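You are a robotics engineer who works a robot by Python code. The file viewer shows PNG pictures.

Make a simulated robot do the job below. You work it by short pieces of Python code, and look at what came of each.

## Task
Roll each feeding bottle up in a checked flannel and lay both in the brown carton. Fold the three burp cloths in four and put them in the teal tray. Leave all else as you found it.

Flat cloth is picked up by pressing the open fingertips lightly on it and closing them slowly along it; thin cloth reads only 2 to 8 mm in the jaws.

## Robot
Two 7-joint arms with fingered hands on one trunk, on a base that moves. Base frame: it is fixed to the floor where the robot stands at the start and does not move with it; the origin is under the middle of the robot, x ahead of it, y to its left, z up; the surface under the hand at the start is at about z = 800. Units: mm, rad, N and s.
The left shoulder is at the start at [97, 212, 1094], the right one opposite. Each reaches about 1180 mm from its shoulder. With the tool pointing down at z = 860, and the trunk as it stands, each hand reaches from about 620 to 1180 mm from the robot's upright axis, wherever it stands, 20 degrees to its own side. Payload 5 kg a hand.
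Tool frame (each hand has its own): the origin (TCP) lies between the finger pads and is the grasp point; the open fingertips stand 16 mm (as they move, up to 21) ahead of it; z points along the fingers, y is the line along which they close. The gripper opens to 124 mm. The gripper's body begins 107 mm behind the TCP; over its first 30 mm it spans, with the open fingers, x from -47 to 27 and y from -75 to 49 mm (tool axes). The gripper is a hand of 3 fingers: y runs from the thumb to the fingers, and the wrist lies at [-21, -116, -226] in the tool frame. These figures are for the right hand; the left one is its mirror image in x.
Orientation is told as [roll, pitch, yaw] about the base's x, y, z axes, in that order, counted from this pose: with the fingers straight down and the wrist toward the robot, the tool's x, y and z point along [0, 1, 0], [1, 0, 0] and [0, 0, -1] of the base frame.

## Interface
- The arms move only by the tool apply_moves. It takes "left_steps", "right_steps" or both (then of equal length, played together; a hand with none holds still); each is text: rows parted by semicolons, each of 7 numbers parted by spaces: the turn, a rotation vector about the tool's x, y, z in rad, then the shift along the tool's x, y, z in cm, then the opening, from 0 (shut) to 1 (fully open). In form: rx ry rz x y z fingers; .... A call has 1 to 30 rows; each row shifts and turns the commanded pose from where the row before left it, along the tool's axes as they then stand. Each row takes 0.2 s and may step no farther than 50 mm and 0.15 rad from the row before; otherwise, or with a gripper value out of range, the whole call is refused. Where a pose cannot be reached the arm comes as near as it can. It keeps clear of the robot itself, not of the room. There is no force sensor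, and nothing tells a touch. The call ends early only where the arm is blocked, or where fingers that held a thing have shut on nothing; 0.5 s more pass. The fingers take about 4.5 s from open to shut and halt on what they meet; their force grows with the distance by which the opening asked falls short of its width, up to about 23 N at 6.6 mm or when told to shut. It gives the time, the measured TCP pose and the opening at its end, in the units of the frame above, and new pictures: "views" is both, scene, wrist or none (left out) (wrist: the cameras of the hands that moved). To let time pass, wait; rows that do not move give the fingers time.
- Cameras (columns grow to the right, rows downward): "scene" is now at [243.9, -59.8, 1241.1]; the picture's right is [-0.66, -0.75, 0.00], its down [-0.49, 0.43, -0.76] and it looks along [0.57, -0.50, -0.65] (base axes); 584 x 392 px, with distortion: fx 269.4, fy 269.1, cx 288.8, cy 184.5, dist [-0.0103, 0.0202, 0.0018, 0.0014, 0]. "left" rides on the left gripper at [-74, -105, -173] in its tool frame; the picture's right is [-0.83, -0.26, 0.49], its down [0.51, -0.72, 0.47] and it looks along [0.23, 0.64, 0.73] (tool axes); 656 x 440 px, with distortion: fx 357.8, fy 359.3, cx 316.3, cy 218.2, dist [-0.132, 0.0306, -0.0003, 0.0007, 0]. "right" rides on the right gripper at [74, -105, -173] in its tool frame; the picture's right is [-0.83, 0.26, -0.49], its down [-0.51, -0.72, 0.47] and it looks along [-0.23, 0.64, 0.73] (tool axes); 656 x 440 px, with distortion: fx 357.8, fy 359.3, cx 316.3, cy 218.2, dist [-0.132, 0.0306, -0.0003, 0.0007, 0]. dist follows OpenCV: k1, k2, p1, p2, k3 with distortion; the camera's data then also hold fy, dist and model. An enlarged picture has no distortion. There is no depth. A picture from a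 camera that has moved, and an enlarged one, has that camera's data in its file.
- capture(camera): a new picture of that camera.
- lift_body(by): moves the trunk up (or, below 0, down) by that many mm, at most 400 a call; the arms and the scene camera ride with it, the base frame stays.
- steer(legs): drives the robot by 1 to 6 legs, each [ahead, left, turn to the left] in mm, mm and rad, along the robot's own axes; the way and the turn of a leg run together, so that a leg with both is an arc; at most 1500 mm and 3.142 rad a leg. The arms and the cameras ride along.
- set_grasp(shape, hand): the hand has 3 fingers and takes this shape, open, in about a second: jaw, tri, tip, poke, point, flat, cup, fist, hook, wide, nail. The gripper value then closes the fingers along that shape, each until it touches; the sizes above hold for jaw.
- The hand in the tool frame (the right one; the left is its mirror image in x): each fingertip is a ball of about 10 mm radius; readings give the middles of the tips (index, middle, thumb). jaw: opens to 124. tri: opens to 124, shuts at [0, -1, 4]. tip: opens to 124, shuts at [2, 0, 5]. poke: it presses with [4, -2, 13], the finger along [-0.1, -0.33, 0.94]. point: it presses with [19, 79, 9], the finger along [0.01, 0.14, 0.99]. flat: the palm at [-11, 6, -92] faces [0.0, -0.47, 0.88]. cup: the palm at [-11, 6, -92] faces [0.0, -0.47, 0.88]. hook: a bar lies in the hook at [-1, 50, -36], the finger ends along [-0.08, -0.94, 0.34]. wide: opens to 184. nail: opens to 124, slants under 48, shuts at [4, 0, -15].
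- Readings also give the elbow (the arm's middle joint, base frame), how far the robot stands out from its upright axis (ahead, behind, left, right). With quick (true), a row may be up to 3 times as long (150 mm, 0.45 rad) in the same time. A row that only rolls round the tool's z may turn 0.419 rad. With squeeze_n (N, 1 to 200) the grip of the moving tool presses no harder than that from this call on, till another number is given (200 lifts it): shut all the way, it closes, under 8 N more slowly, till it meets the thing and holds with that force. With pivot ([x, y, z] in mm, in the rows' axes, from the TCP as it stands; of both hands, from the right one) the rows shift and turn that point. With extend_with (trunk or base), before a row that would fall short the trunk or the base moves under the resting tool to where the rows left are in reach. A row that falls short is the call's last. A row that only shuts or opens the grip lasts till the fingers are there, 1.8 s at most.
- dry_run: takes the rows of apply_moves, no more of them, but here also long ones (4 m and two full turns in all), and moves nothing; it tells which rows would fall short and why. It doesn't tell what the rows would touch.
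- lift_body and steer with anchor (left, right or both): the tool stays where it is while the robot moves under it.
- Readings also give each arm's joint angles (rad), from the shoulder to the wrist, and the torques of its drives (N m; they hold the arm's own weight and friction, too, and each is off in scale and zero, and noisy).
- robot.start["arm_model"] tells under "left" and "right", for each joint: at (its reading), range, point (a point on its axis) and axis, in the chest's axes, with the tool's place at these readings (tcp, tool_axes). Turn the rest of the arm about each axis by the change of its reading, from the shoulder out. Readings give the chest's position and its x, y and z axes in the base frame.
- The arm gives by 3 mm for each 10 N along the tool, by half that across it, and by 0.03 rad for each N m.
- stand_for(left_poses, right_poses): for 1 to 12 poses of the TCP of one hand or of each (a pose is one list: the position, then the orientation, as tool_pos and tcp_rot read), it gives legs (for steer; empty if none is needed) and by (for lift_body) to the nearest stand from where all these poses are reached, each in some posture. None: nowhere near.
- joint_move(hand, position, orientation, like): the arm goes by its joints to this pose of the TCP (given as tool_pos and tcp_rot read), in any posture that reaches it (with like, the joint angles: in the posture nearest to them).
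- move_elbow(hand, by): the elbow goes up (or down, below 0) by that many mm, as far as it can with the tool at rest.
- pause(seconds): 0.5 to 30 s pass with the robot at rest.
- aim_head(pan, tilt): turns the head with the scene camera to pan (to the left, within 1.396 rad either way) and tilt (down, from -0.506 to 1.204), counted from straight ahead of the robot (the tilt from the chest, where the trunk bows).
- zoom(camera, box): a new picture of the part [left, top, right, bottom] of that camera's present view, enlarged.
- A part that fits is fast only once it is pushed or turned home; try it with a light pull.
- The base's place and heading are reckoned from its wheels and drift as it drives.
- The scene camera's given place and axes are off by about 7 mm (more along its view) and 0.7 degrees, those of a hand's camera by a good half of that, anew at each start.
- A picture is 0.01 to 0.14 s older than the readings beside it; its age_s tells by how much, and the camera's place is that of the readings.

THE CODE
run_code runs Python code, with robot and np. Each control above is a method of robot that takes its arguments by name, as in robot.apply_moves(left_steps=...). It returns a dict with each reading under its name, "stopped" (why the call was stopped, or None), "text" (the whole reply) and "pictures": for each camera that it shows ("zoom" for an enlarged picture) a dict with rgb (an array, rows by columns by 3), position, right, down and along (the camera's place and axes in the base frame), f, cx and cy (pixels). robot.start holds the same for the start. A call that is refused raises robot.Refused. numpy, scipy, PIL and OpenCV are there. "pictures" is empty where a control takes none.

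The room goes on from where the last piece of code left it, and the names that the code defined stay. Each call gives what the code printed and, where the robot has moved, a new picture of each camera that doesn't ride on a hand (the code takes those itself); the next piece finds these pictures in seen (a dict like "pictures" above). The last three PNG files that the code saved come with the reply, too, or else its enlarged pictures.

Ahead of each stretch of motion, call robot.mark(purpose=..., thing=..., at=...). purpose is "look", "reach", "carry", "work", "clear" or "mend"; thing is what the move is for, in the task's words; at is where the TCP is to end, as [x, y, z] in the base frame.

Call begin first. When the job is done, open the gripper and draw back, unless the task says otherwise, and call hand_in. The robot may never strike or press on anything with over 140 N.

Request:
begin()

```text
The code runs in /workdir/runs/start0.
time: 0.0
left_tool_pos: [704.9, 12.9, 988.8]
left_tcp_rot: [0.002, 0.003, -0.002]
left_grip_width: 123.8
left_shape: jaw
left_fingertips: [[-9.2, 70.3, 4.3], [16.7, 71.6, 5.1], [0.3, -71.6, 1.6]]
left_joint angles: [2.224, 0.611, -1.33, 2.056, 1.072, -1.681, 1.353]
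left_joint torques: [39.36, -0.36, 17.74, -0.76, -1.25, 0.38, -0.08]
left_elbow: [509.1, 458.0, 1115.2]
right_tool_pos: [553.3, -585.1, 1047.4]
right_tcp_rot: [0.002, -0.005, 0.001]
right_grip_width: 123.8
right_shape: jaw
right_fingertips: [[9.2, 70.8, 3.5], [-16.1, 72.4, 5.2], [0.0, -71.8, 1.1]]
right_joint angles: [0.852, 2.484, -0.6, 2.023, -0.555, 0.445, 2.817]
right_joint torques: [11.69, 41.12, 7.83, -16.75, 0.22, -1.5, 0.33]
right_elbow: [43.8, -520.1, 1457.9]
trunk travel left (down, up): [-283.0, 280.0]
robot x, y, heading: [1.4, -0.8, 0.002]
stands out: [800.0, 300.0, 540.0, 690.0]
chest position: [81.0, 0.0, 1106.1]
chest axes: [[0.8115, 0.0002, -0.5843], [-0.0002, 1.0, 0.0], [0.5843, 0.0001, 0.8115]]
head pan, tilt: [-0.721, 0.709]
at 0 s; pictures: scene
```

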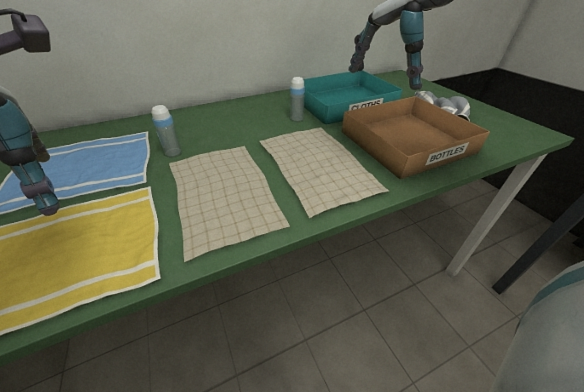

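```python
import json
from PIL import Image
for k,v in robot.start.items():
    if k not in('pictures','text'): print(k, v)
print(robot.start['pictures']['scene'].keys())
for k,v in robot.start['pictures']['scene'].items():
    if k!='rgb': print(k,v)
for c in ['left','right']:
    r=robot.capture(camera=c)
    Image.fromarray(r['pictures'][c]['rgb']).save(c+'.png')
r=robot.zoom(camera='scene',box=[0,0,584,392]); print(r['pictures']['zoom']['rgb'].shape)
Image.fromarray(r['pictures']['zoom']['rgb']).save('z.png')
```

```text
stopped None
time 0.0
left_tool_pos [704.9, 12.9, 988.8]
left_tcp_rot [0.002, 0.003, -0.002]
left_grip_width 123.8
left_shape jaw
left_fingertips [[-9.2, 70.3, 4.3], [16.7, 71.6, 5.1], [0.3, -71.6, 1.6]]
left_joint angles [2.224, 0.611, -1.33, 2.056, 1.072, -1.681, 1.353]
left_joint torques [39.36, -0.36, 17.74, -0.76, -1.25, 0.38, -0.08]
left_elbow [509.1, 458.0, 1115.2]
right_tool_pos [553.3, -585.1, 1047.4]
right_tcp_rot [0.002, -0.005, 0.001]
right_grip_width 123.8
right_shape jaw
right_fingertips [[9.2, 70.8, 3.5], [-16.1, 72.4, 5.2], [0.0, -71.8, 1.1]]
right_joint angles [0.852, 2.484, -0.6, 2.023, -0.555, 0.445, 2.817]
right_joint torques [11.69, 41.12, 7.83, -16.75, 0.22, -1.5, 0.33]
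right_elbow [43.8, -520.1, 1457.9]
trunk travel left (down, up) [-283.0, 280.0]
robot x, y, heading [1.4, -0.8, 0.002]
stands out [800.0, 300.0, 540.0, 690.0]
chest position [81.0, 0.0, 1106.1]
chest axes [[0.8115, 0.0002, -0.5843], [-0.0002, 1.0, 0.0], [0.5843, 0.0001, 0.8115]]
head pan, tilt [-0.721, 0.709]
arm_model {'left': {'at': [2.2232, 0.61121, -1.32924, 2.05652, 1.07163, -1.68093, 1.3528], 'range': [[-1.15192, 2.96706], [-0.40143, 2.56563], [-2.56563, 2.56563], [0.03491, 2.51327], [-2.86234, 2.86234], [-2.00713, 2.00713], [-3.00197, 3.00197]], 'point': [[20.0, 127.9, 0.0], [20.0, 211.7, 0.0], [113.4, 294.1, 71.4], [342.0, 457.7, 256.9], [361.9, 325.3, 314.7], [349.7, 33.7, 385.3], [402.1, 33.8, 368.8]], 'axis': [[0.0, -1.0, 0.0], [-0.6072, 0.0, 0.7946], [-0.6507, -0.5738, -0.4972], [0.6986, -0.1959, -0.6882], [0.0407, 0.9711, -0.2351], [-0.2928, -0.2133, -0.9321], [-0.954, -0.0006, 0.2998]], 'slides': [False, False, False, False, False, False, False], 'tcp': [575.0, 12.6, 269.1], 'tool_axes': [[0.0004, 1.0, 0.003], [0.8136, -0.002, 0.5814], [0.5814, 0.0022, -0.8136]]}, 'right': {'at': [0.85207, 2.48378, -0.60074, 2.02231, -0.55484, 0.44419, 2.81661], 'range': [[-1.15192, 2.96706], [-0.40143, 2.56563], [-2.56563, 2.56563], [0.03491, 2.51327], [-2.86234, 2.86234], [-2.00713, 2.00713], [-3.00197, 3.00197]], 'point': [[20.0, -128.0, 0.0], [20.0, -211.7, 0.0], [-65.5, -299.5, 74.8], [-236.1, -520.3, 263.4], [-103.9, -566.2, 304.3], [191.2, -607.0, 342.2], [243.8, -606.8, 326.2]], 'axis': [[0.0, -1.0, 0.0], [-0.6585, 0.0, -0.7526], [-0.5956, -0.6114, 0.5211], [-0.0074, 0.6528, 0.7575], [0.9827, -0.1356, 0.1265], [0.0913, 0.9475, 0.3065], [0.9566, 0.002, -0.2912]], 'slides': [False, False, False, False, False, False, False], 'tcp': [417.5, -585.1, 228.2], 'tool_axes':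 [[-0.0017, 1.0, 0.0012], [0.8083, 0.0007, 0.5887], [0.5887, 0.002, -0.8083]]}}
dict_keys(['position', 'right', 'down', 'along', 'f', 'cx', 'cy', 'fy', 'dist', 'model', 'age_s', 'rgb'])
position [ 243.9  -59.8 1241.1]
right [-0.6597 -0.7515  0.    ]
down [-0.4888  0.429  -0.7596]
along [ 0.5709 -0.5011 -0.6503]
f 269.4
cx 288.8
cy 184.5
fy 269.1
dist [-0.0103  0.0202  0.0018  0.0014  0.    ]
model radial
age_s 0.031
(391, 584, 3)
at 0 s; pictures: left.png, right.png, z.png
```

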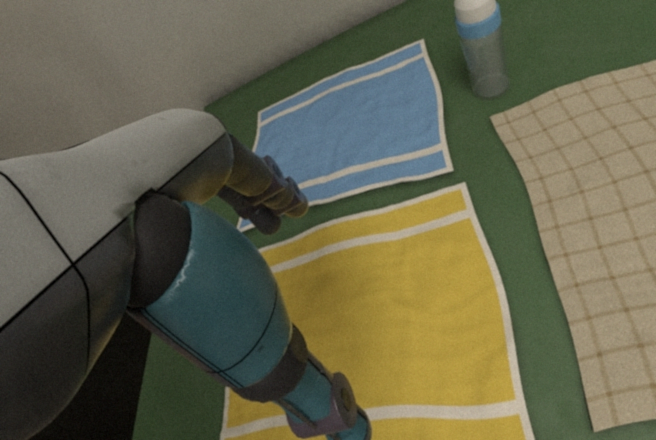

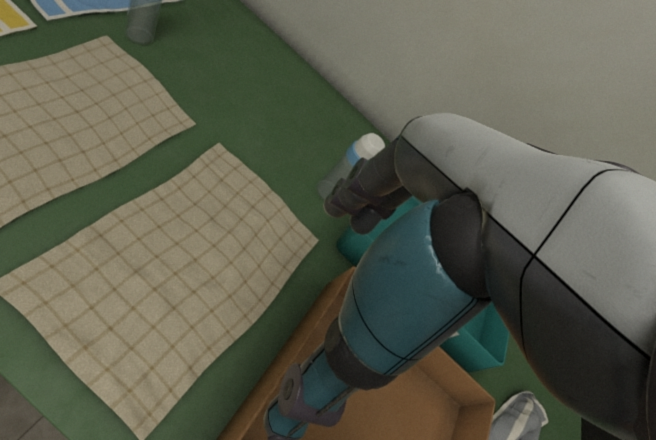

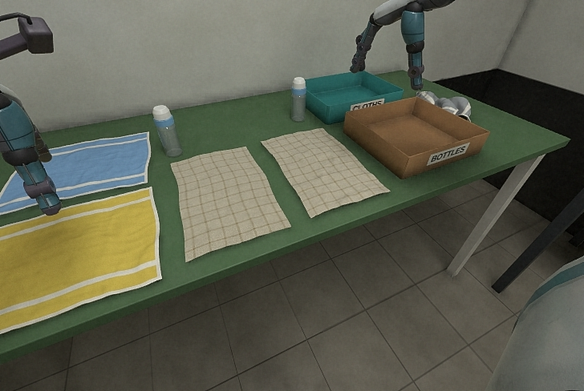

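```python
import cv2
P={}
def save(p,name):
    Image.fromarray(p['rgb']).save(name+'.png'); P[name]=p
P['s0']=robot.start['pictures']['scene']
r=robot.zoom(camera='scene',box=[380,60,520,154]); save(r['pictures']['zoom'],'z1')
r=robot.zoom(camera='scene',box=[130,60,410,260]); save(r['pictures']['zoom'],'z2')
robot.mark(purpose='look',thing='burp cloths',at=[704.9,12.9,988.8])
r=robot.aim_head(pan=0.1,tilt=0.55); print(r['text']); save(r['pictures']['scene'],'s1')
```

```text
time: 1.6
left_tool_pos: [704.9, 12.9, 988.8]
left_tcp_rot: [0.002, 0.003, -0.002]
left_grip_width: 123.8
left_shape: jaw
left_fingertips: [[-9.2, 70.3, 4.3], [16.7, 71.6, 5.1], [0.3, -71.6, 1.6]]
left_joint angles: [2.224, 0.611, -1.33, 2.056, 1.072, -1.681, 1.353]
left_joint torques: [39.49, 0.4, 17.79, -0.64, -1.25, 0.36, -0.05]
left_elbow: [509.1, 458.0, 1115.2]
right_tool_pos: [553.3, -585.1, 1047.4]
right_tcp_rot: [0.002, -0.005, 0.001]
right_grip_width: 123.8
right_shape: jaw
right_fingertips: [[9.2, 70.8, 3.5], [-16.1, 72.4, 5.2], [0.0, -71.8, 1.1]]
right_joint angles: [0.852, 2.484, -0.6, 2.023, -0.555, 0.445, 2.817]
right_joint torques: [12.02, 41.03, 8.44, -16.14, 0.48, -1.34, 0.15]
right_elbow: [43.8, -520.1, 1457.9]
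trunk travel left (down, up): [-283.0, 280.0]
robot x, y, heading: [1.4, -0.8, 0.002]
stands out: [800.0, 300.0, 540.0, 690.0]
chest position: [81.0, 0.0, 1106.1]
chest axes: [[0.8115, 0.0002, -0.5843], [-0.0002, 1.0, 0.0], [0.5843, 0.0001, 0.8115]]
head pan, tilt: [0.099, 0.552]
at 2 s; pictures: scene, z1.png, z2.png, s1.png
```

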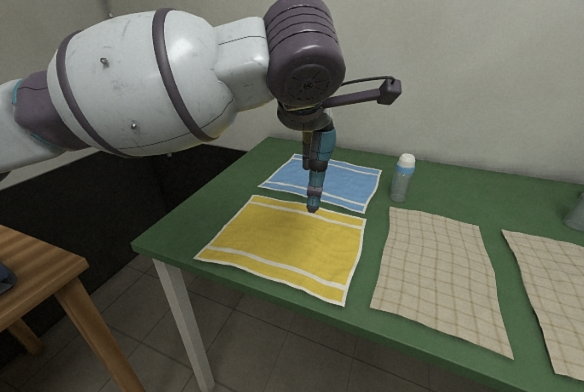

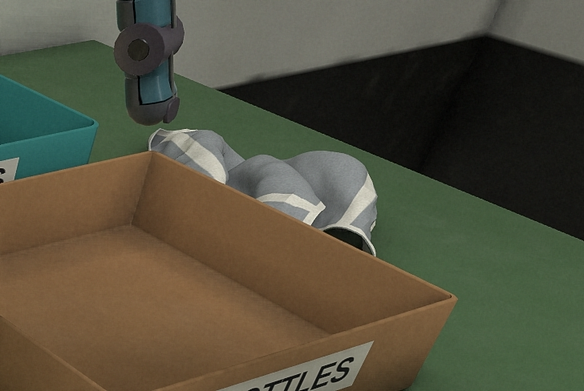

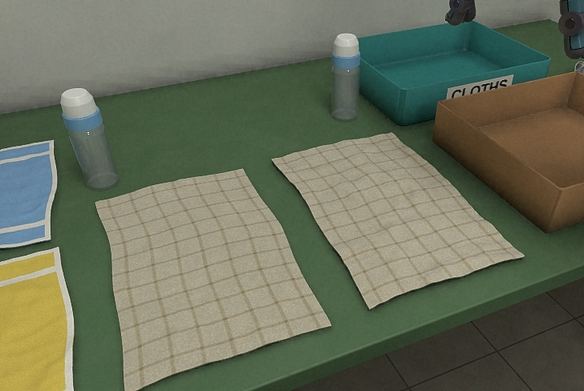

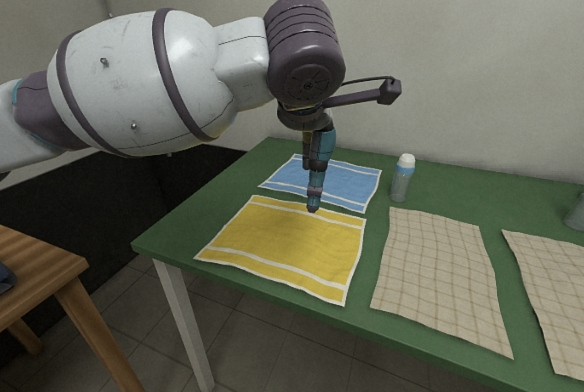

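```python
def ray(p,u,v):
    K=np.array([[p['f'],0,p['cx']],[0,p.get('fy',p['f']),p['cy']],[0,0,1.]])
    d=np.array(p.get('dist',np.zeros(5)),float) if p.get('dist') is not None else np.zeros(5)
    n=cv2.undistortPointsIter(np.array([[[u,v]]],float),K,d,None,None,(3,50,1e-9))[0,0]
    r=n[0]*np.array(p['right'])+n[1]*np.array(p['down'])+np.array(p['along'])
    return np.array(p['position'],float), r/np.linalg.norm(r)
def hit(p,u,v,z=800):
    o,r=ray(p,u,v); return o+r*(z-o[2])/r[2]
def proj(p,X):
    X=np.atleast_2d(np.array(X,float))-np.array(p['position'])
    c=np.stack([X@np.array(p['right']),X@np.array(p['down']),X@np.array(p['along'])],1)
    K=np.array([[p['f'],0,p['cx']],[0,p.get('fy',p['f']),p['cy']],[0,0,1.]])
    d=np.array(p.get('dist',np.zeros(5)),float) if p.get('dist') is not None else np.zeros(5)
    return cv2.projectPoints(c.reshape(-1,1,3),np.zeros(3),np.zeros(3),K,d)[0].reshape(-1,2)
def tri(obs):
    A=np.zeros((3,3));b=np.zeros(3);L=[]
    for p,u,v in obs:
        o,r=ray(p,u,v);M=np.eye(3)-np.outer(r,r);A+=M;b+=M@o;L.append((o,r))
    X=np.linalg.solve(A,b)
    return X,[round(float(np.linalg.norm(np.cross(X-o,r))),1) for o,r in L]
def ortho(p,x0,x1,y0,y1,z=800,s=1.0,grid=50):
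    # picture up = +x, left = +y
    xs=np.arange(x1,x0,-1/s);ys=np.arange(y1,y0,-1/s)
    XX,YY=np.meshgrid(xs,ys,indexing='ij')
    Xw=np.stack([XX,YY,np.full_like(XX,z)],-1).reshape(-1,3)
    X=Xw-np.array(p['position'])
    a=X@np.array(p['along']);xn=X@np.array(p['right'])/a;yn=X@np.array(p['down'])/a
    d=np.array(p['dist'],float) if p.get('dist') is not None else np.zeros(5)
    r2=xn**2+yn**2;k=1+d[0]*r2+d[1]*r2**2+d[4]*r2**3
    xd=xn*k+2*d[2]*xn*yn+d[3]*(r2+2*xn**2);yd=yn*k+d[2]*(r2+2*yn**2)+2*d[3]*xn*yn
    u=p['f']*xd+p['cx'];v=p.get('fy',p['f'])*yd+p['cy']
    bad=(a<=0)|(r2>2.5);u[bad]=-10;v[bad]=-10
    im=cv2.remap(np.ascontiguousarray(p['rgb']),u.reshape(XX.shape).astype('f4'),v.reshape(XX.shape).astype('f4'),cv2.INTER_CUBIC)
    if grid:
        ov=im.copy()
        for x in np.arange(np.ceil(x0/grid)*grid,x1,grid):
            r_=int(round((x1-x)*s));cv2.line(ov,(0,r_),(im.shape[1],r_),(255,255,255),1)
        for y in np.arange(np.ceil(y0/grid)*grid,y1,grid):
            c_=int(round((y1-y)*s));cv2.line(ov,(c_,0),(c_,im.shape[0]),(255,255,255),1)
        im=cv2.addWeighted(im,.75,ov,.25,0)
        for x in np.arange(np.ceil(x0/grid)*grid,x1,grid):
            cv2.putText(im,str(int(x)),(2,int((x1-x)*s)+4),0,.38,(255,60,60),1)
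        for y in np.arange(np.ceil(y0/grid)*grid,y1,grid):
            cv2.putText(im,str(int(y)),(int((y1-y)*s)-14,10),0,.35,(255,60,60),1)
    return im
def show(im,name): Image.fromarray(im).save(name+'.png')
for c in ['left','right']:
    P[c+'0']=robot.capture(camera=c)['pictures'][c]
print({k:v for k,v in P['s1'].items() if k!='rgb'})
print({k:v for k,v in P['z1'].items() if k!='rgb'})
show(ortho(P['s0'],250,1250,-1200,300,s=.7,grid=100),'o0')
show(ortho(P['s1'],250,1250,-600,700,s=.7,grid=100),'o1')
# table height from flannel corners
print(tri([(P['s0'],184.5,261),(P['left0'],593,430)]), tri([(P['s0'],169.5,163),(P['left0'],491,116),(P['s1'],390,207.5)]))
print(tri([(P['s0'],310,217),(P['right0'],0,293)]),tri([(P['s0'],260,142),(P['right0'],219,143)]),tri([(P['s0'],245,147),(P['right0'],195,124)]),tri([(P['s0'],388.5,191),(P['right0'],142,439)]))
print(tri([(P['s0'],150,187.5),(P['left0'],465,183),(P['s1'],366,219)]))
```

```text
{'position': array([ 271.8,    9.8, 1255.9]), 'right': array([ 0.1003, -0.995 ,  0.    ]), 'down': array([-0.5213, -0.0526, -0.8518]), 'along': array([ 0.8475,  0.0855, -0.5239]), 'f': 269.4, 'cx': 288.8, 'cy': 184.5, 'fy': 269.1, 'dist': array([-0.0103,  0.0202,  0.0018,  0.0014,  0.    ]), 'model': 'radial', 'age_s': 0.04}
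{'position': array([ 243.9,  -59.8, 1241.1]), 'right': array([-0.6597, -0.7515,  0.    ]), 'down': array([-0.4888,  0.429 , -0.7596]), 'along': array([ 0.5709, -0.5011, -0.6503]), 'f': 1117.2, 'cx': -373.3, 'cy': 518.4, 'age_s': 0.031}
(array([582.39888642, -99.48094813, 814.5270431 ]), [3.4, 3.4]) (array([ 893.61947625, -203.79974469,  815.66553755]), [1.9, 3.7, 2.6])
(array([ 516.27568957, -361.2504368 ,  801.25997492]), [0.3, 0.3]) (array([ 828.62369687, -454.87833563,  813.58943727]), [3.1, 3.1]) (array([ 840.231726  , -408.37068662,  809.64701747]), [2.7, 2.7]) (array([ 450.61485609, -552.79065108,  810.9087343 ]), [4.2, 4.2])
(array([ 827.88881647, -129.07616207,  819.10390046]), [1.7, 3.0, 3.3])
at 2 s; pictures: o0.png, o1.png
```

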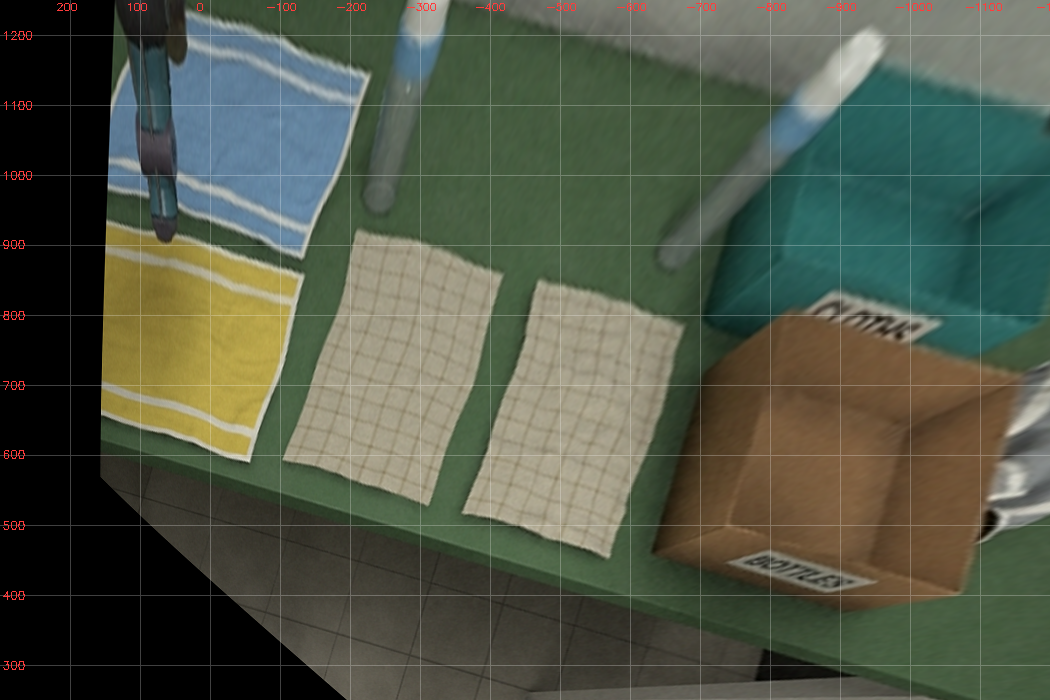

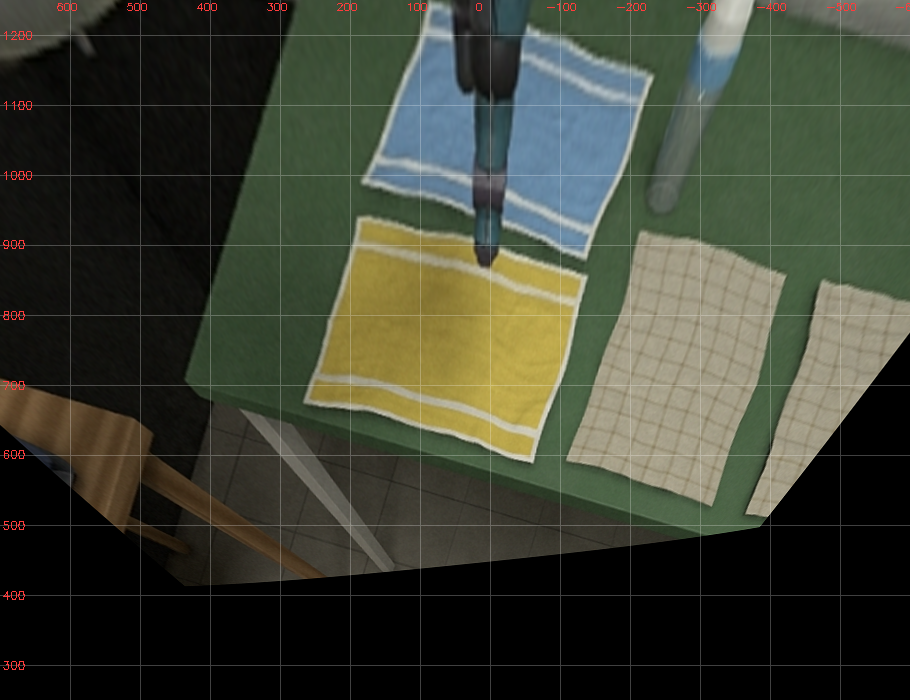

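```python
r=robot.zoom(camera='scene',box=[0,180,200,314]); save(r['pictures']['zoom'],'z3')
r=robot.zoom(camera='scene',box=[360,140,460,207]); save(r['pictures']['zoom'],'zb1')
robot.mark(purpose='look',thing='brown carton and teal tray',at=[553.3,-585.1,1047.4])
r=robot.aim_head(pan=-1.1,tilt=0.55); save(r['pictures']['scene'],'s2')
```

```text
at 3 s; pictures: scene, z3.png, zb1.png, s2.png
```

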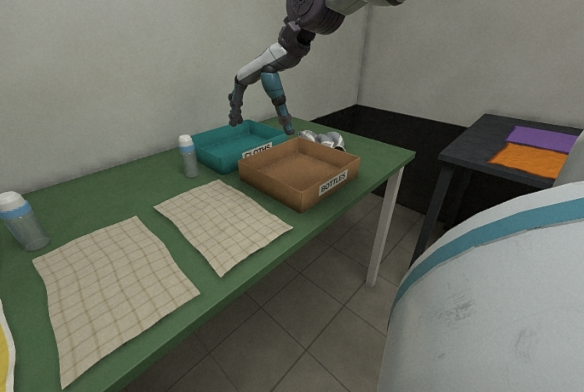

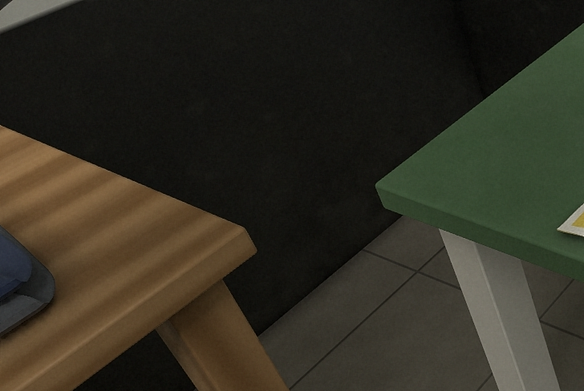

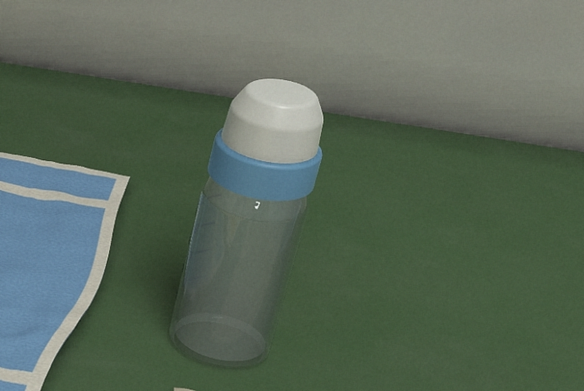

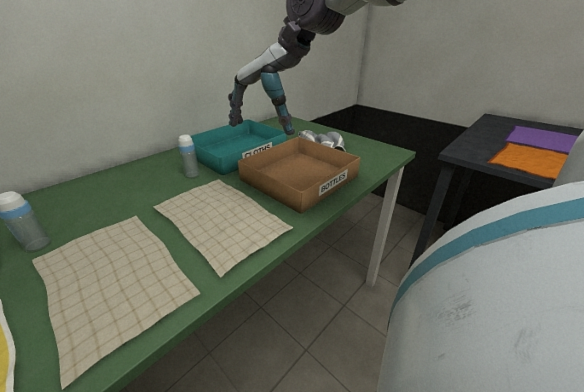

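```python
r=robot.zoom(camera='scene',box=[434,100,584,200]); save(r['pictures']['zoom'],'z4')
r=robot.zoom(camera='scene',box=[170,100,370,234]); save(r['pictures']['zoom'],'z5')
r=robot.zoom(camera='scene',box=[0,170,310,378]); save(r['pictures']['zoom'],'z6')
```

```text
at 3 s; pictures: z4.png, z5.png, z6.png
```

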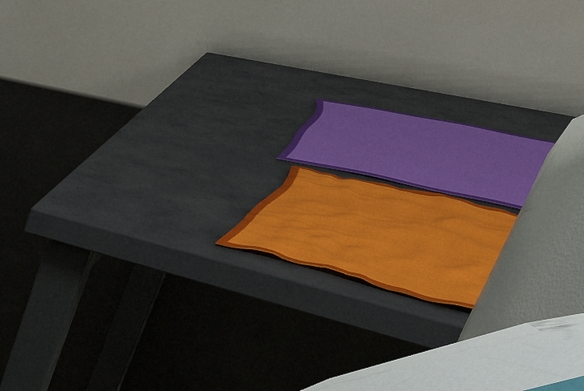

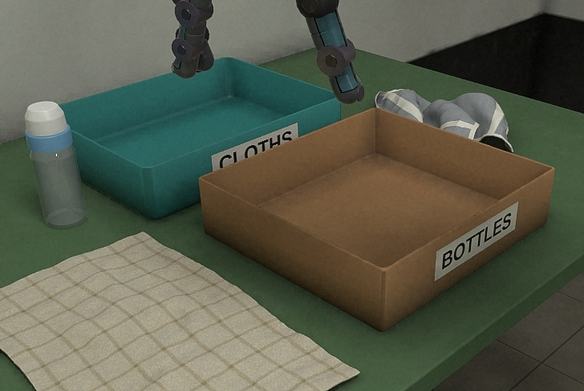

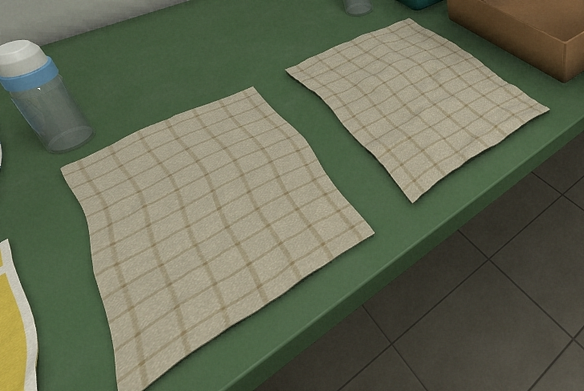

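```python
r=robot.zoom(camera='left',box=[400,0,656,230]); save(r['pictures']['zoom'],'zl')
r=robot.zoom(camera='right',box=[0,0,256,172]); save(r['pictures']['zoom'],'zr')
r=robot.zoom(camera='right',box=[190,110,420,290]); save(r['pictures']['zoom'],'zr2')
print(P['zl']['rgb'].shape,P['zr']['rgb'].shape)
```

```text
(444, 656, 3) (444, 656, 3)
at 3 s; pictures: zl.png, zr.png, zr2.png
```

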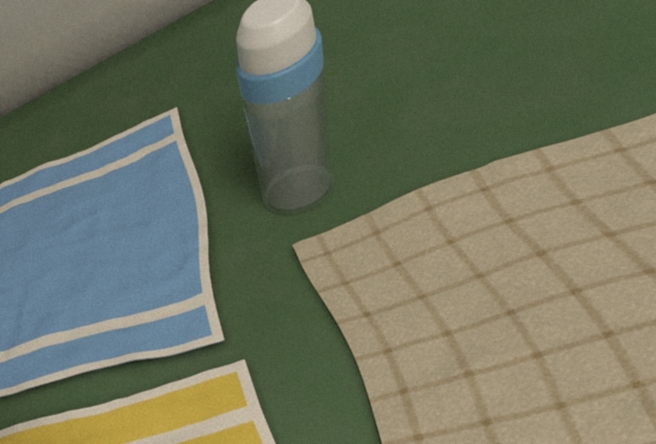

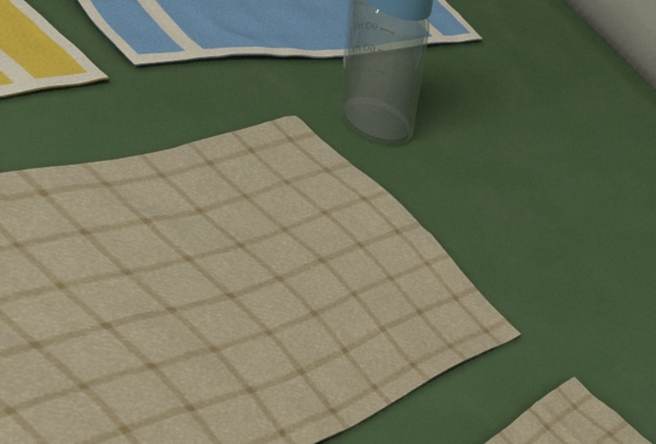

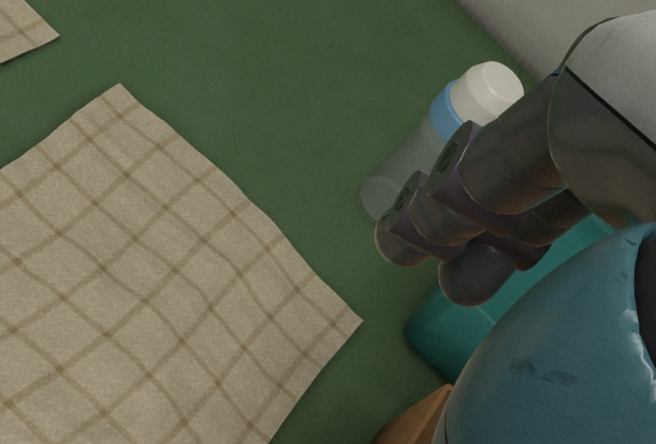

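```python
np.set_printoptions(precision=1,suppress=True)
zl,zr=P['zl'],P['zr']
print('fl1 farleft',tri([(zl,292,245),(zr,295,115)]))
print('yellow',tri([(zl,245,360),(zr,108,78)]))
print('blue near',tri([(zl,223,341),(zr,134,65)]))
print('blue far',tri([(zl,177,108),(zr,482,40)]))
print('bottle base',tri([(zl,298,189),(zr,379,122)]), tri([(zl,298,189),(zr,379,122),(P['zb1'],217,340)]))
for z in (805,810):
    print(z,hit(zl,298,189,z),hit(zr,379,122,z),hit(P['zb1'],217,340,z))
print('top',tri([(zl,270,8),(P['zb1'],277,95),(P['z2'],75,95),(P['z6'],12,47)]))
# widths
def width(p,a,b,X):
    o,r1=ray(p,*a);o,r2=ray(p,*b);return np.arccos(r1@r2)*np.linalg.norm(np.array(X)-o)
B=np.array([945,-235,810.])
print('body',width(P['zb1'],(182,280),(285,296),B+[0,0,35]),width(zl,(254,150),(329,137),B+[0,0,35]),width(zr,(344,80),(420,88),B+[0,0,30]))
print('ring',width(P['zb1'],(210,160),(320,172),B+[0,0,100]),width(zl,(239,80),(323,55),B+[0,0,100]))
print('cap',width(P['zb1'],(228,115),(323,128),B+[0,0,125]))
print('b2 base',hit(P['z5'],65,218,808),hit(P['z2'],344,113,808),hit(P['zr2'],388,198,808))
print('b2 top',tri([(P['z5'],42,107),(P['zr2'],498,82),(P['z2'],346,38)]))
```

```text
fl1 farleft (array([ 907.3, -203.7,  804.8]), [4.2, 4.2])
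yellow (array([ 842.9, -130.7,  804.9]), [4.2, 4.2])
blue near (array([ 866.6, -127.6,  803.2]), [4.0, 4.0])
blue far (array([1121.1, -224.1,  805. ]), [3.9, 3.9])
bottle base (array([ 952.2, -236.1,  803.4]), [4.4, 4.4]) (array([ 949.8, -237.4,  806.9]), [6.1, 3.3, 3.2])
805 [ 944.6 -233.1  805. ] [ 957.1 -235.7  805. ] [ 956.6 -242.   805. ]
810 [ 939.8 -230.7  810. ] [ 950.9 -239.   810. ] [ 949.  -239.2  810. ]
top (array([ 940.2, -233.6,  947.7]), [4.0, 2.1, 1.6, 1.8])
body 46.97588903106365 45.942479342760095 47.26483673688692
ring 47.43542836690884 46.15073754263062
cap 40.42573007376233
b2 base [ 872.2 -643.8  808. ] [ 877.8 -651.5  808. ] [ 882.2 -645.1  808. ]
b2 top (array([ 864.6, -639.1,  947.4]), [0.3, 1.0, 1.2])
at 3 s; pictures: none, as the robot has not moved
```

```python
from scipy.spatial.transform import Rotation as Ro, Slerp
from scipy.optimize import least_squares
ZT=803
e=[hit(P['s1'],132,245,ZT),hit(P['s0'],0,355,ZT),hit(P['s0'],572,141,ZT),hit(P['s2'],416,153,ZT)]
print(e); d=e[0]-(e[2]+e[3])/2; TH=np.arctan2(d[1],d[0])-np.pi/2; print('TH',TH,np.degrees(TH))
RT=Ro.from_euler('z',TH).as_matrix()
def toT(X): return np.array(X,float)@RT
def toB(X): return np.array(X,float)@RT.T
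def camT(p):
    q=dict(p)
    for k in('position','right','down','along'): q[k]=toT(p[k])
    return q
print([toT(x) for x in e])
z5=camT(P['z5'])
print('carton bottom',hit(z5,384,331,ZT),hit(z5,204,232,ZT))
c0=hit(z5,384,331,ZT)
for h in (865,875,885): print(h,[hit(z5,*uv,h) for uv in[(385,268),(200,177),(377,108),(554,168)]])
print('tray bottom',hit(z5,154,220,ZT))
for h in (860,870,880): print(h,[hit(z5,*uv,h) for uv in[(150,168),(225,58),(342,98)]])
z6=camT(P['z6']);print('fl1',[hit(z6,*uv,805) for uv in[(61,170),(253,87),(375,234)]],hit(camT(P['s2']),62,388,805))
print('fl2',[hit(z6,*uv,805) for uv in[(286,70),(410,19),(550,110),(413,203)]])
print('side tables',hit(camT(P['s2']),440,153,750),hit(camT(P['s1']),88,262,750))
print('bottles',toT([946,-236,0]),toT([868,-642,0]))
AM=robot.start['arm_model']
R0=np.array([[0,1,0],[1,0,0],[0,0,-1.]]).T
def fk(h,q,allp=False):
    m=AM[h];R=np.eye(3);t=np.zeros(3);pts=[]
    for i in range(7):
        p=np.array(m['point'][i]);a=np.array(m['axis'][i]);pts.append(R@p+t)
        Ri=Ro.from_rotvec(a/np.linalg.norm(a)*(q[i]-m['at'][i])).as_matrix()
        t=t+R@(p-Ri@p);R=R@Ri
    X=R@np.array(m['tcp'])+t;RR=R@np.array(m['tool_axes']).T
    return (X,RR,pts) if allp else (X,RR)
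C=np.array(robot.start['chest axes']).T;cp=np.array(robot.start['chest position'])
for h in('left','right'):
    X,RR=fk(h,robot.start[h+'_joint angles']);print(C@X+cp,np.round(C@RR,3))
```

```text
[array([697.3, 424.2, 803. ]), array([620.6, 155.1, 803. ]), array([  217. , -1177.9,   803. ]), array([  213.7, -1185.3,   803. ])]
TH -0.29159716101054833 -16.707286643901142
[array([545.9, 606.8, 803. ]), array([549.9, 326.9, 803. ]), array([  546.5, -1065.8,   803. ]), array([  545.4, -1073.9,   803. ])]
carton bottom [ 615.4 -466.8  803. ] [ 885.1 -462.7  803. ]
865 [array([ 624.6, -476.3,  865. ]), array([ 896.5, -473.2,  865. ]), array([ 891.9, -763.5,  865. ]), array([ 623.5, -766.2,  865. ])]
875 [array([ 614.7, -464.6,  875. ]), array([ 879.6, -461.6,  875. ]), array([ 875.1, -744.5,  875. ]), array([ 613.5, -747. ,  875. ])]
885 [array([ 604.7, -452.9,  885. ]), array([ 862.7, -450. ,  885. ]), array([ 858.3, -725.4,  885. ]), array([ 603.6, -727.9,  885. ])]
tray bottom [ 949.6 -439.2  803. ]
860 [array([ 965.5, -453.3,  860. ]), array([1217.2, -765. ,  860. ]), array([ 960.7, -767.2,  860. ])]
870 [array([ 947. , -442.4,  870. ]), array([1192.4, -746.2,  870. ]), array([ 942.4, -748.3,  870. ])]
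880 [array([ 928.6, -431.4,  880. ]), array([1167.6, -727.3,  880. ]), array([ 924. , -729.4,  880. ])]
fl1 [array([928.3,  66.3, 805. ]), array([ 928.3, -148.7,  805. ]), array([ 587.1, -141.3,  805. ])] [594.2  73.4 805. ]
fl2 [array([ 935.1, -198.6,  805. ]), array([ 928.7, -412.3,  805. ]), array([ 588.3, -405.3,  805. ]), array([ 591.9, -190.4,  805. ])]
side tables [  505.2 -1271.    750. ] [496.8 718.1 750. ]
bottles [973.9  45.9   0. ] [1015.9 -365.4    0. ]
[705.   12.8 988.6] [[ 0.  1. -0.]
 [ 1. -0.  0.]
 [ 0. -0. -1.]]
[ 553.1 -584.4 1047.3] [[-0.  1.  0.]
 [ 1.  0.  0.]
 [ 0.  0. -1.]]
at 3 s; pictures: none, as the robot has not moved
```

```python
np.set_printoptions(precision=2,suppress=True)
def ori(roll=0,pitch=0,yaw=0):  # degrees, table frame
    return Ro.from_euler('xyz',[roll,pitch,yaw],degrees=True).as_matrix()@R0
def rpy(R): return Ro.from_matrix(R@R0.T).as_euler('xyz',degrees=True)
def rotB(RTf): return Ro.from_matrix(RT@RTf@R0.T).as_euler('xyz')
LAST={'r':robot.start}
def meas(h,r=None):
    r=r or LAST['r']
    return toT(r[h+'_tool_pos']), RT.T@Ro.from_euler('xyz',r[h+'_tcp_rot']).as_matrix()@R0
def ik(h,X,R,cpT,CT,q0=None,n=12):
    rg=np.array(AM[h]['range']);Xc=CT.T@(np.array(X)-cpT);Rc=CT.T@R
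    mid=rg.mean(1);hw=(rg[:,1]-rg[:,0])/2
    def f(q):
        x,r=fk(h,q);return np.r_[(x-Xc)/10,Ro.from_matrix(Rc.T@r).as_rotvec()*20,0.05*((q-mid)/hw)**3]
    out=[];rs=np.random.RandomState(0)
    for i in range(n):
        s=np.clip(q0,rg[:,0]+1e-3,rg[:,1]-1e-3) if (q0 is not None and i==0) else mid+hw*rs.uniform(-.7,.7,7)
        o=least_squares(f,s,bounds=(rg[:,0],rg[:,1]),max_nfev=60)
        err=np.linalg.norm(o.fun[:6]);mg=np.min(hw-abs(o.x-mid))
        out.append((err,mg,o.x))
    return out
st=np.array([-70,-170,0.]);cpT=st+[81,0,1106];CT=C
tests=[('left',[974,46,875],ori(-65,0,0)),('left',[700,-37,830],ori(25,0,0)),('left',[1016,-365,875],ori(-65,0,0)),('left',[700,-301,830],ori(25,0,0)),
('left',[610,45,818],ori(0,0,-20)),('right',[610,-120,818],ori(0,0,20)),('left',[610,-220,818],ori(0,0,-20)),('right',[610,-385,818],ori(0,0,20)),
('right',[650,-37,830],ori(0,-28,0)),('right',[930,-37,830],ori(0,0,0)),('right',[800,-605,835],ori(0,0,0))]
for h,X,R in tests:
    o=ik(h,X,R,cpT,CT,LAST['r'][h+'_joint angles'],n=4)
    print(h,X,rpy(R),[(round(a,2),round(b,2)) for a,b,c in o],o[0][2])
```

```text
left [974, 46, 875] [-65.   0.   0.] [(np.float64(0.0), np.float64(0.8)), (np.float64(0.0), np.float64(0.06)), (np.float64(0.0), np.float64(0.22)), (np.float64(0.0), np.float64(0.8))] [ 1.72  0.54 -0.73  0.83  1.91 -0.91  0.17]
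left [700, -37, 830] [25.  0.  0.] [(np.float64(0.0), np.float64(0.36)), (np.float64(0.0), np.float64(0.02)), (np.float64(16.28), np.float64(0.0)), (np.float64(0.0), np.float64(0.09))] [ 2.22  0.64 -1.71  1.94  0.81 -1.64  1.17]
left [1016, -365, 875] [-65.   0.   0.] [(np.float64(0.0), np.float64(0.39)), (np.float64(0.0), np.float64(0.24)), (np.float64(0.0), np.float64(0.38)), (np.float64(0.0), np.float64(0.35))] [ 1.87 -0.01 -0.93  0.54  1.7  -0.57  0.38]
left [700, -301, 830] [25.  0.  0.] [(np.float64(0.0), np.float64(0.34)), (np.float64(0.0), np.float64(0.17)), (np.float64(0.0), np.float64(0.34)), (np.float64(4.97), np.float64(0.0))] [ 2.31  0.08 -1.82  1.58  1.   -1.67  1.37]
left [610, 45, 818] [  0.   0. -20.] [(np.float64(0.0), np.float64(0.33)), (np.float64(0.0), np.float64(0.33)), (np.float64(0.0), np.float64(0.23)), (np.float64(2.04), np.float64(0.0))] [ 1.74  1.12 -1.16  2.19  1.   -1.17  0.73]
right [610, -120, 818] [ 0.  0. 20.] [(np.float64(0.0), np.float64(0.0)), (np.float64(0.0), np.float64(0.42)), (np.float64(9.65), np.float64(0.0)), (np.float64(0.62), np.float64(0.0))] [-0.88  2.57  1.38  2.09  0.91 -1.2   1.34]
left [610, -220, 818] [  0.   0. -20.] [(np.float64(0.0), np.float64(0.42)), (np.float64(0.0), np.float64(0.42)), (np.float64(9.64), np.float64(0.0)), (np.float64(0.62), np.float64(0.0))] [ 2.    0.59 -1.48  2.09  0.84 -1.38  1.18]
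right [610, -385, 818] [ 0.  0. 20.] [(np.float64(0.01), np.float64(0.29)), (np.float64(0.0), np.float64(0.33)), (np.float64(0.0), np.float64(0.24)), (np.float64(2.04), np.float64(0.0))] [-0.19  2.28  0.5   2.19  0.97 -0.56  1.24]
right [650, -37, 830] [  0. -28.   0.] [(np.float64(7.08), np.float64(0.0)), (np.float64(0.0), np.float64(0.39)), (np.float64(0.0), np.float64(0.36)), (np.float64(5.66), np.float64(0.0))] [-1.15  2.57  1.49  2.18  0.18 -1.32  1.69]
right [930, -37, 830] [0. 0. 0.] [(np.float64(15.61), np.float64(0.0)), (np.float64(0.0), np.float64(0.44)), (np.float64(0.0), np.float64(0.46)), (np.float64(7.12), np.float64(0.0))] [-1.08  2.57  1.57  1.6   0.73 -0.73  1.33]
right [800, -605, 835] [0. 0. 0.] [(np.float64(1.21), np.float64(0.0)), (np.float64(0.0), np.float64(0.74)), (np.float64(0.0), np.float64(0.0)), (np.float64(0.0), np.float64(0.09))] [-0.19  2.57  0.06  1.55 -0.43  0.15  3.  ]
at 3 s; pictures: none, as the robot has not moved
```

```python
def upd(r):
    LAST['r']=r
    if r.get('stopped'): print('STOPPED:',r['stopped'])
    return r
def baseT(r=None):
    r=r or LAST['r'];x,y,hd=r['robot x, y, heading'];return toT([x,y,0])[:2],hd-TH
def leg_to(u,w,hd=0):
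    x,y,h0=LAST['r']['robot x, y, heading'];D=toB([u,w,0])[:2]-[x,y]
    c,s=np.cos(h0),np.sin(h0);D=np.array([[c,s],[-s,c]])@D;t=TH+hd-h0
    V=np.eye(2) if abs(t)<1e-4 else np.array([[np.sin(t)/t,-(1-np.cos(t))/t],[(1-np.cos(t))/t,np.sin(t)/t]])
    a=np.linalg.solve(V,D);return [float(a[0]),float(a[1]),float(t)]
def mark(purpose,thing,at): robot.mark(purpose=purpose,thing=thing,at=[float(v) for v in toB(at)])
def state(r=None):
    r=r or LAST['r']
    for h in('left','right'):
        X,R=meas(h,r);print(h,X.round(1),rpy(R).round(1),'grip',r[h+'_grip_width'],r[h+'_shape'],'q',np.array(r[h+'_joint angles']),'elbow',toT(r[h+'_elbow']).round())
    print('t',r['time'],'base',baseT(r),'chest',toT(r['chest position']).round())
def cap(cam,name=None):
    p=camT(robot.capture(camera=cam)['pictures'][cam])
    if name: save(p,name)
    return p
def zoom(cam,box,name=None):
    p=camT(robot.zoom(camera=cam,box=[int(b) for b in box])['pictures']['zoom'])
    if name: save(p,name)
    return p
def zoomat(cam,X,half=60,name=None,p=None):
    p=p or cap(cam);u,v=proj(p,X)[0];H,W=p['rgb'].shape[:2];hv=half*H/W
    u=np.clip(u,half,W-half);v=np.clip(v,hv,H-hv)
    return zoom(cam,[u-half,v-hv,u+half,v+hv],name)
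mark('reach','feeding bottles and checked flannels',[625,-157,989])
r=upd(robot.steer(legs=[leg_to(-80,-170)]));state()
r=upd(robot.aim_head(pan=0.0,tilt=0.65));p=camT(r['pictures']['scene']);save(p,'s3')
show(ortho(p,500,1250,-800,450,z=805,s=.8,grid=50),'o0')
```

```text
left [ 623.3 -160.5  987.8] [ 0.1  0.3 -0.4] grip 123.8 jaw q [ 2.22  0.61 -1.33  2.06  1.07 -1.68  1.35] elbow [ 427.  284. 1115.]
right [ 468.7 -757.4 1047.7] [ 0.  -0.3 -0.2] grip 123.8 jaw q [ 0.85  2.48 -0.6   2.02 -0.56  0.44  2.82] elbow [ -42. -692. 1458.]
t 5.5 base (array([ -86.82, -173.38]), np.float64(-0.007402838989451654)) chest [  -0. -170. 1106.]
at 7 s; pictures: scene, s3.png, o0.png
```

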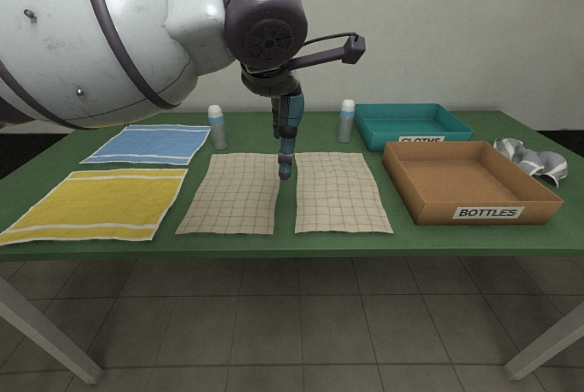

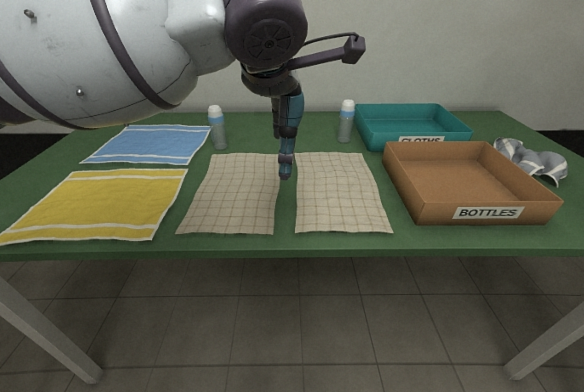

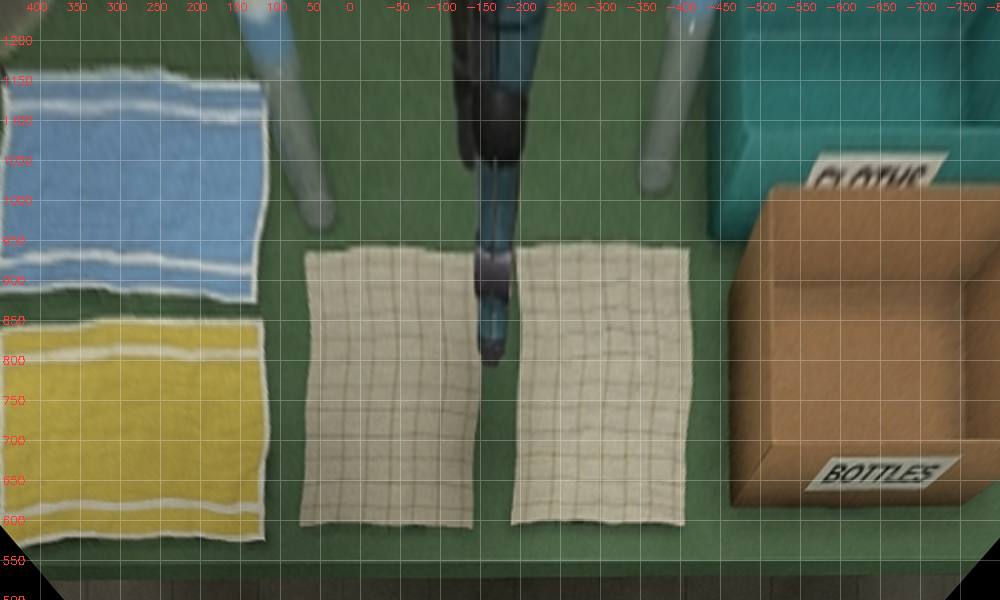

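```python
CMD={h:list(meas(h))+[1.0] for h in('left','right')}
def sync(h):
    X,R=meas(h);CMD[h][0]=X;CMD[h][1]=R
def G(wd): return float(np.clip(wd/124.,0,1))
def expand(paths,step=40.,ang=0.13):
    # paths: hand -> list of (X,R,g[,n]); None keeps the last value. Same count for both hands.
    hs=list(paths);cur={h:list(CMD[h]) for h in hs};out={h:[] for h in hs}
    for i in range(len(paths[hs[0]])):
        n=1;tg={}
        for h in hs:
            wp=paths[h][i];X=cur[h][0] if wp[0] is None else np.array(wp[0],float);R=cur[h][1] if wp[1] is None else wp[1];g=cur[h][2] if wp[2] is None else wp[2]
            tg[h]=[X,R,g]
            n=max(n,int(np.ceil(np.linalg.norm(X-cur[h][0])/step-1e-6)),int(np.ceil(Ro.from_matrix(cur[h][1].T@R).magnitude()/ang-1e-6)),wp[3] if len(wp)>3 else 1)
        for h in hs:
            rv=Ro.from_matrix(cur[h][1].T@tg[h][1]).as_rotvec()
            for k in range(1,n+1):
                t=k/n;out[h].append([cur[h][0]+(tg[h][0]-cur[h][0])*t,cur[h][1]@Ro.from_rotvec(rv*t).as_matrix(),cur[h][2]+(tg[h][2]-cur[h][2])*t])
            cur[h]=tg[h]
    return out
def rows(start,poses):
    s=[];X,R=start[0],start[1]
    for X2,R2,g in poses:
        rv=Ro.from_matrix(R.T@R2).as_rotvec();d=R.T@(X2-X)/10
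        s.append(' '.join('%.5f'%v for v in[*rv,*d,min(1,max(0,g))]));X,R=X2,R2
    return '; '.join(s)
def play(ex,dry=False,**kw):
    hs=list(ex);N=len(ex[hs[0]])
    if dry:
        r=robot.dry_run(**{h+'_steps':rows(CMD[h],ex[h][:30]) for h in hs});print(N,'rows:',r['text']);return r
    for a in range(0,N,30):
        r=upd(robot.apply_moves(**{h+'_steps':rows(CMD[h],ex[h][a:a+30]) for h in hs},**kw))
        for h in hs: CMD[h]=list(ex[h][min(a+30,N)-1])
        if r.get('stopped'):
            print(r['text'])
            for h in hs: sync(h)
            break
    for h in hs:
        X,R=meas(h);print(h,'at',X.round(1),rpy(R).round(1),'err',(X-CMD[h][0]).round(1),'grip',r[h+'_grip_width'])
    return r
def go(left=None,right=None,step=40.,ang=0.13,dry=False,**kw):
    paths={h:p for h,p in(('left',left),('right',right)) if p is not None}
    return play(expand(paths,step,ang),dry,**kw)
from scipy.interpolate import PchipInterpolator
def smooth(paths,step=40.,ang=0.13,nmin=1):
    # flowing path through the waypoints
    hs=list(paths);W={}
    for h in hs:
        L=[list(CMD[h])]
        for wp in paths[h]: L.append([L[-1][0] if wp[0] is None else np.array(wp[0],float),L[-1][1] if wp[1] is None else wp[1],L[-1][2] if wp[2] is None else wp[2]])
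        W[h]=L
    m=len(W[hs[0]]);dt=[max(max(np.linalg.norm(W[h][i+1][0]-W[h][i][0])/step,Ro.from_matrix(W[h][i][1].T@W[h][i+1][1]).magnitude()/ang,.2) for h in hs) for i in range(m-1)]
    t=np.r_[0,np.cumsum(dt)];n=max(nmin,int(np.ceil(t[-1])))
    while True:
        ts=np.linspace(0,t[-1],n+1);out={};ok=True
        for h in hs:
            Xs=PchipInterpolator(t,np.array([w[0] for w in W[h]]))(ts);Rs=Slerp(t,Ro.from_matrix([w[1] for w in W[h]]))(np.clip(ts,0,t[-1]));gs=np.interp(ts,t,[w[2] for w in W[h]])
            if np.linalg.norm(np.diff(Xs,axis=0),axis=1).max()>min(48,step*1.3) or (Rs[:-1].inv()*Rs[1:]).magnitude().max()>.145: ok=False
            out[h]=[[Xs[i],Rs[i].as_matrix(),gs[i]] for i in range(1,n+1)]
        if ok: return out
        n+=1
def flow(left=None,right=None,step=40.,ang=0.13,dry=False,nmin=1,**kw):
    paths={h:p for h,p in(('left',left),('right',right)) if p is not None}
    return play(smooth(paths,step,ang,nmin),dry,**kw)
zb=zoomat('scene',[975,46,870],55,'zb1')
B1=np.array([976,47,803.]);Rg=ori(-65,0,0)
g1=B1+[0,3,70];pre=g1-Rg[:,2]*75
path=[([800,90,1000],ori(-30,0,0),None),(pre,Rg,G(100))]
flow(left=path,dry=True)
mark('reach','feeding bottle',pre)
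flow(left=path);state()
pl=cap('left','l1')
```

```text
14 rows: every row is in reach
left fingertips at the last pose, as now bent (base frame): [[1035.0, -194.0, 911.0], [1039.0, -185.0, 888.0], [900.0, -147.0, 904.0]]
left at [976.3 119.6 904.4] [-64.7   0.   -0. ] err [ 0.3  1.7 -0.3] grip 98.9
left [976.3 119.6 904.4] [-64.7   0.   -0. ] grip 98.9 jaw q [ 1.86  0.55 -0.8   0.58  2.05 -1.03  0.01] elbow [423. 264. 978.]
right [ 466.8 -760.  1047.5] [ 0.1 -0.3 -0.3] grip 123.8 jaw q [ 0.85  2.48 -0.6   2.02 -0.56  0.44  2.82] elbow [ -43. -692. 1458.]
t 11.2 base (array([ -87.16, -174.  ]), np.float64(-0.007402838989451654)) chest [  -3. -173. 1106.]
at 11 s; pictures: scene, zb1.png, l1.png
```

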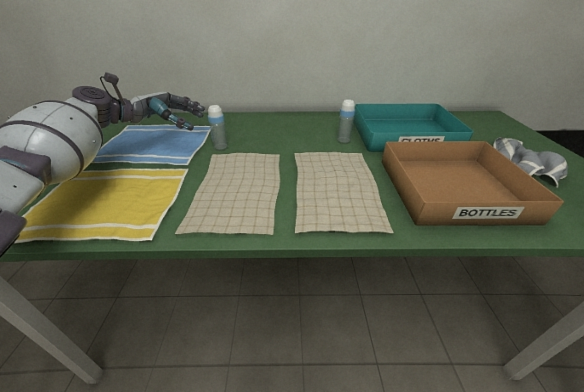

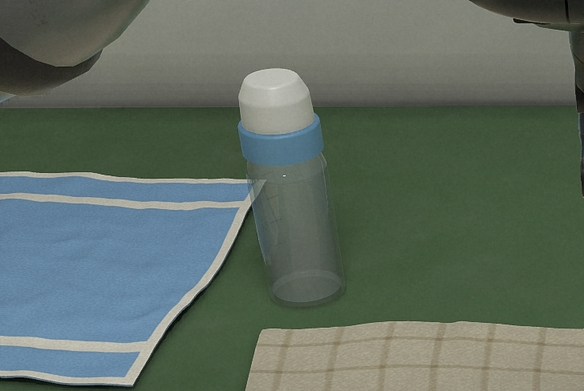

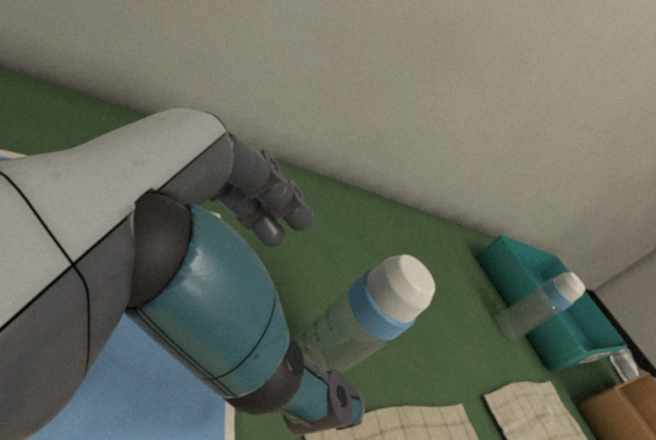

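```python
def tips(h,r=None):
    r=r or LAST['r'];X,R=meas(h,r);return X+np.array(r[h+'_fingertips'])@R.T
def draw(p,pts=(),balls=(),circ=(),name='d',sc=1):
    im=cv2.resize(np.ascontiguousarray(p['rgb']),None,fx=sc,fy=sc,interpolation=cv2.INTER_CUBIC)
    f=lambda uv:tuple(int(round(a)) for a in (np.array(uv)+.5)*sc-.5)
    for X in pts: cv2.drawMarker(im,f(proj(p,X)[0]),(255,0,0),0,9,1)
    for X in balls:
        d=(np.array(X)-p['position'])@p['along'];cv2.circle(im,f(proj(p,X)[0]),int(round(10*p['f']/d*sc)),(255,255,0),1)
    for L in circ: cv2.polylines(im,[np.array([f(a) for a in proj(p,L)])],True,(255,0,0),1)
    show(im,name)
def ring(c,r): a=np.linspace(0,2*np.pi,40);return np.array(c)+r*np.stack([np.cos(a),np.sin(a),0*a],1)
print(tri([(pl,412,279),(P['zb1'],272,76)]))
zl=zoom('left',[220,150,460,440],'zl');draw(zl,balls=tips('left'),circ=[ring(B1+[0,0,143],14),ring(B1+[0,0,110],23.5),ring(B1,23)],name='d1')
zs=zoom('scene',[140,80,250,160],'zs');draw(zs,balls=tips('left'),circ=[ring(B1+[0,0,143],14),ring(B1+[0,0,110],23.5),ring(B1,23)],name='d2')
```

```text
(array([978.26,  51.56, 937.2 ]), [8.2, 8.2])
at 11 s; pictures: d1.png, zs.png, d2.png
```

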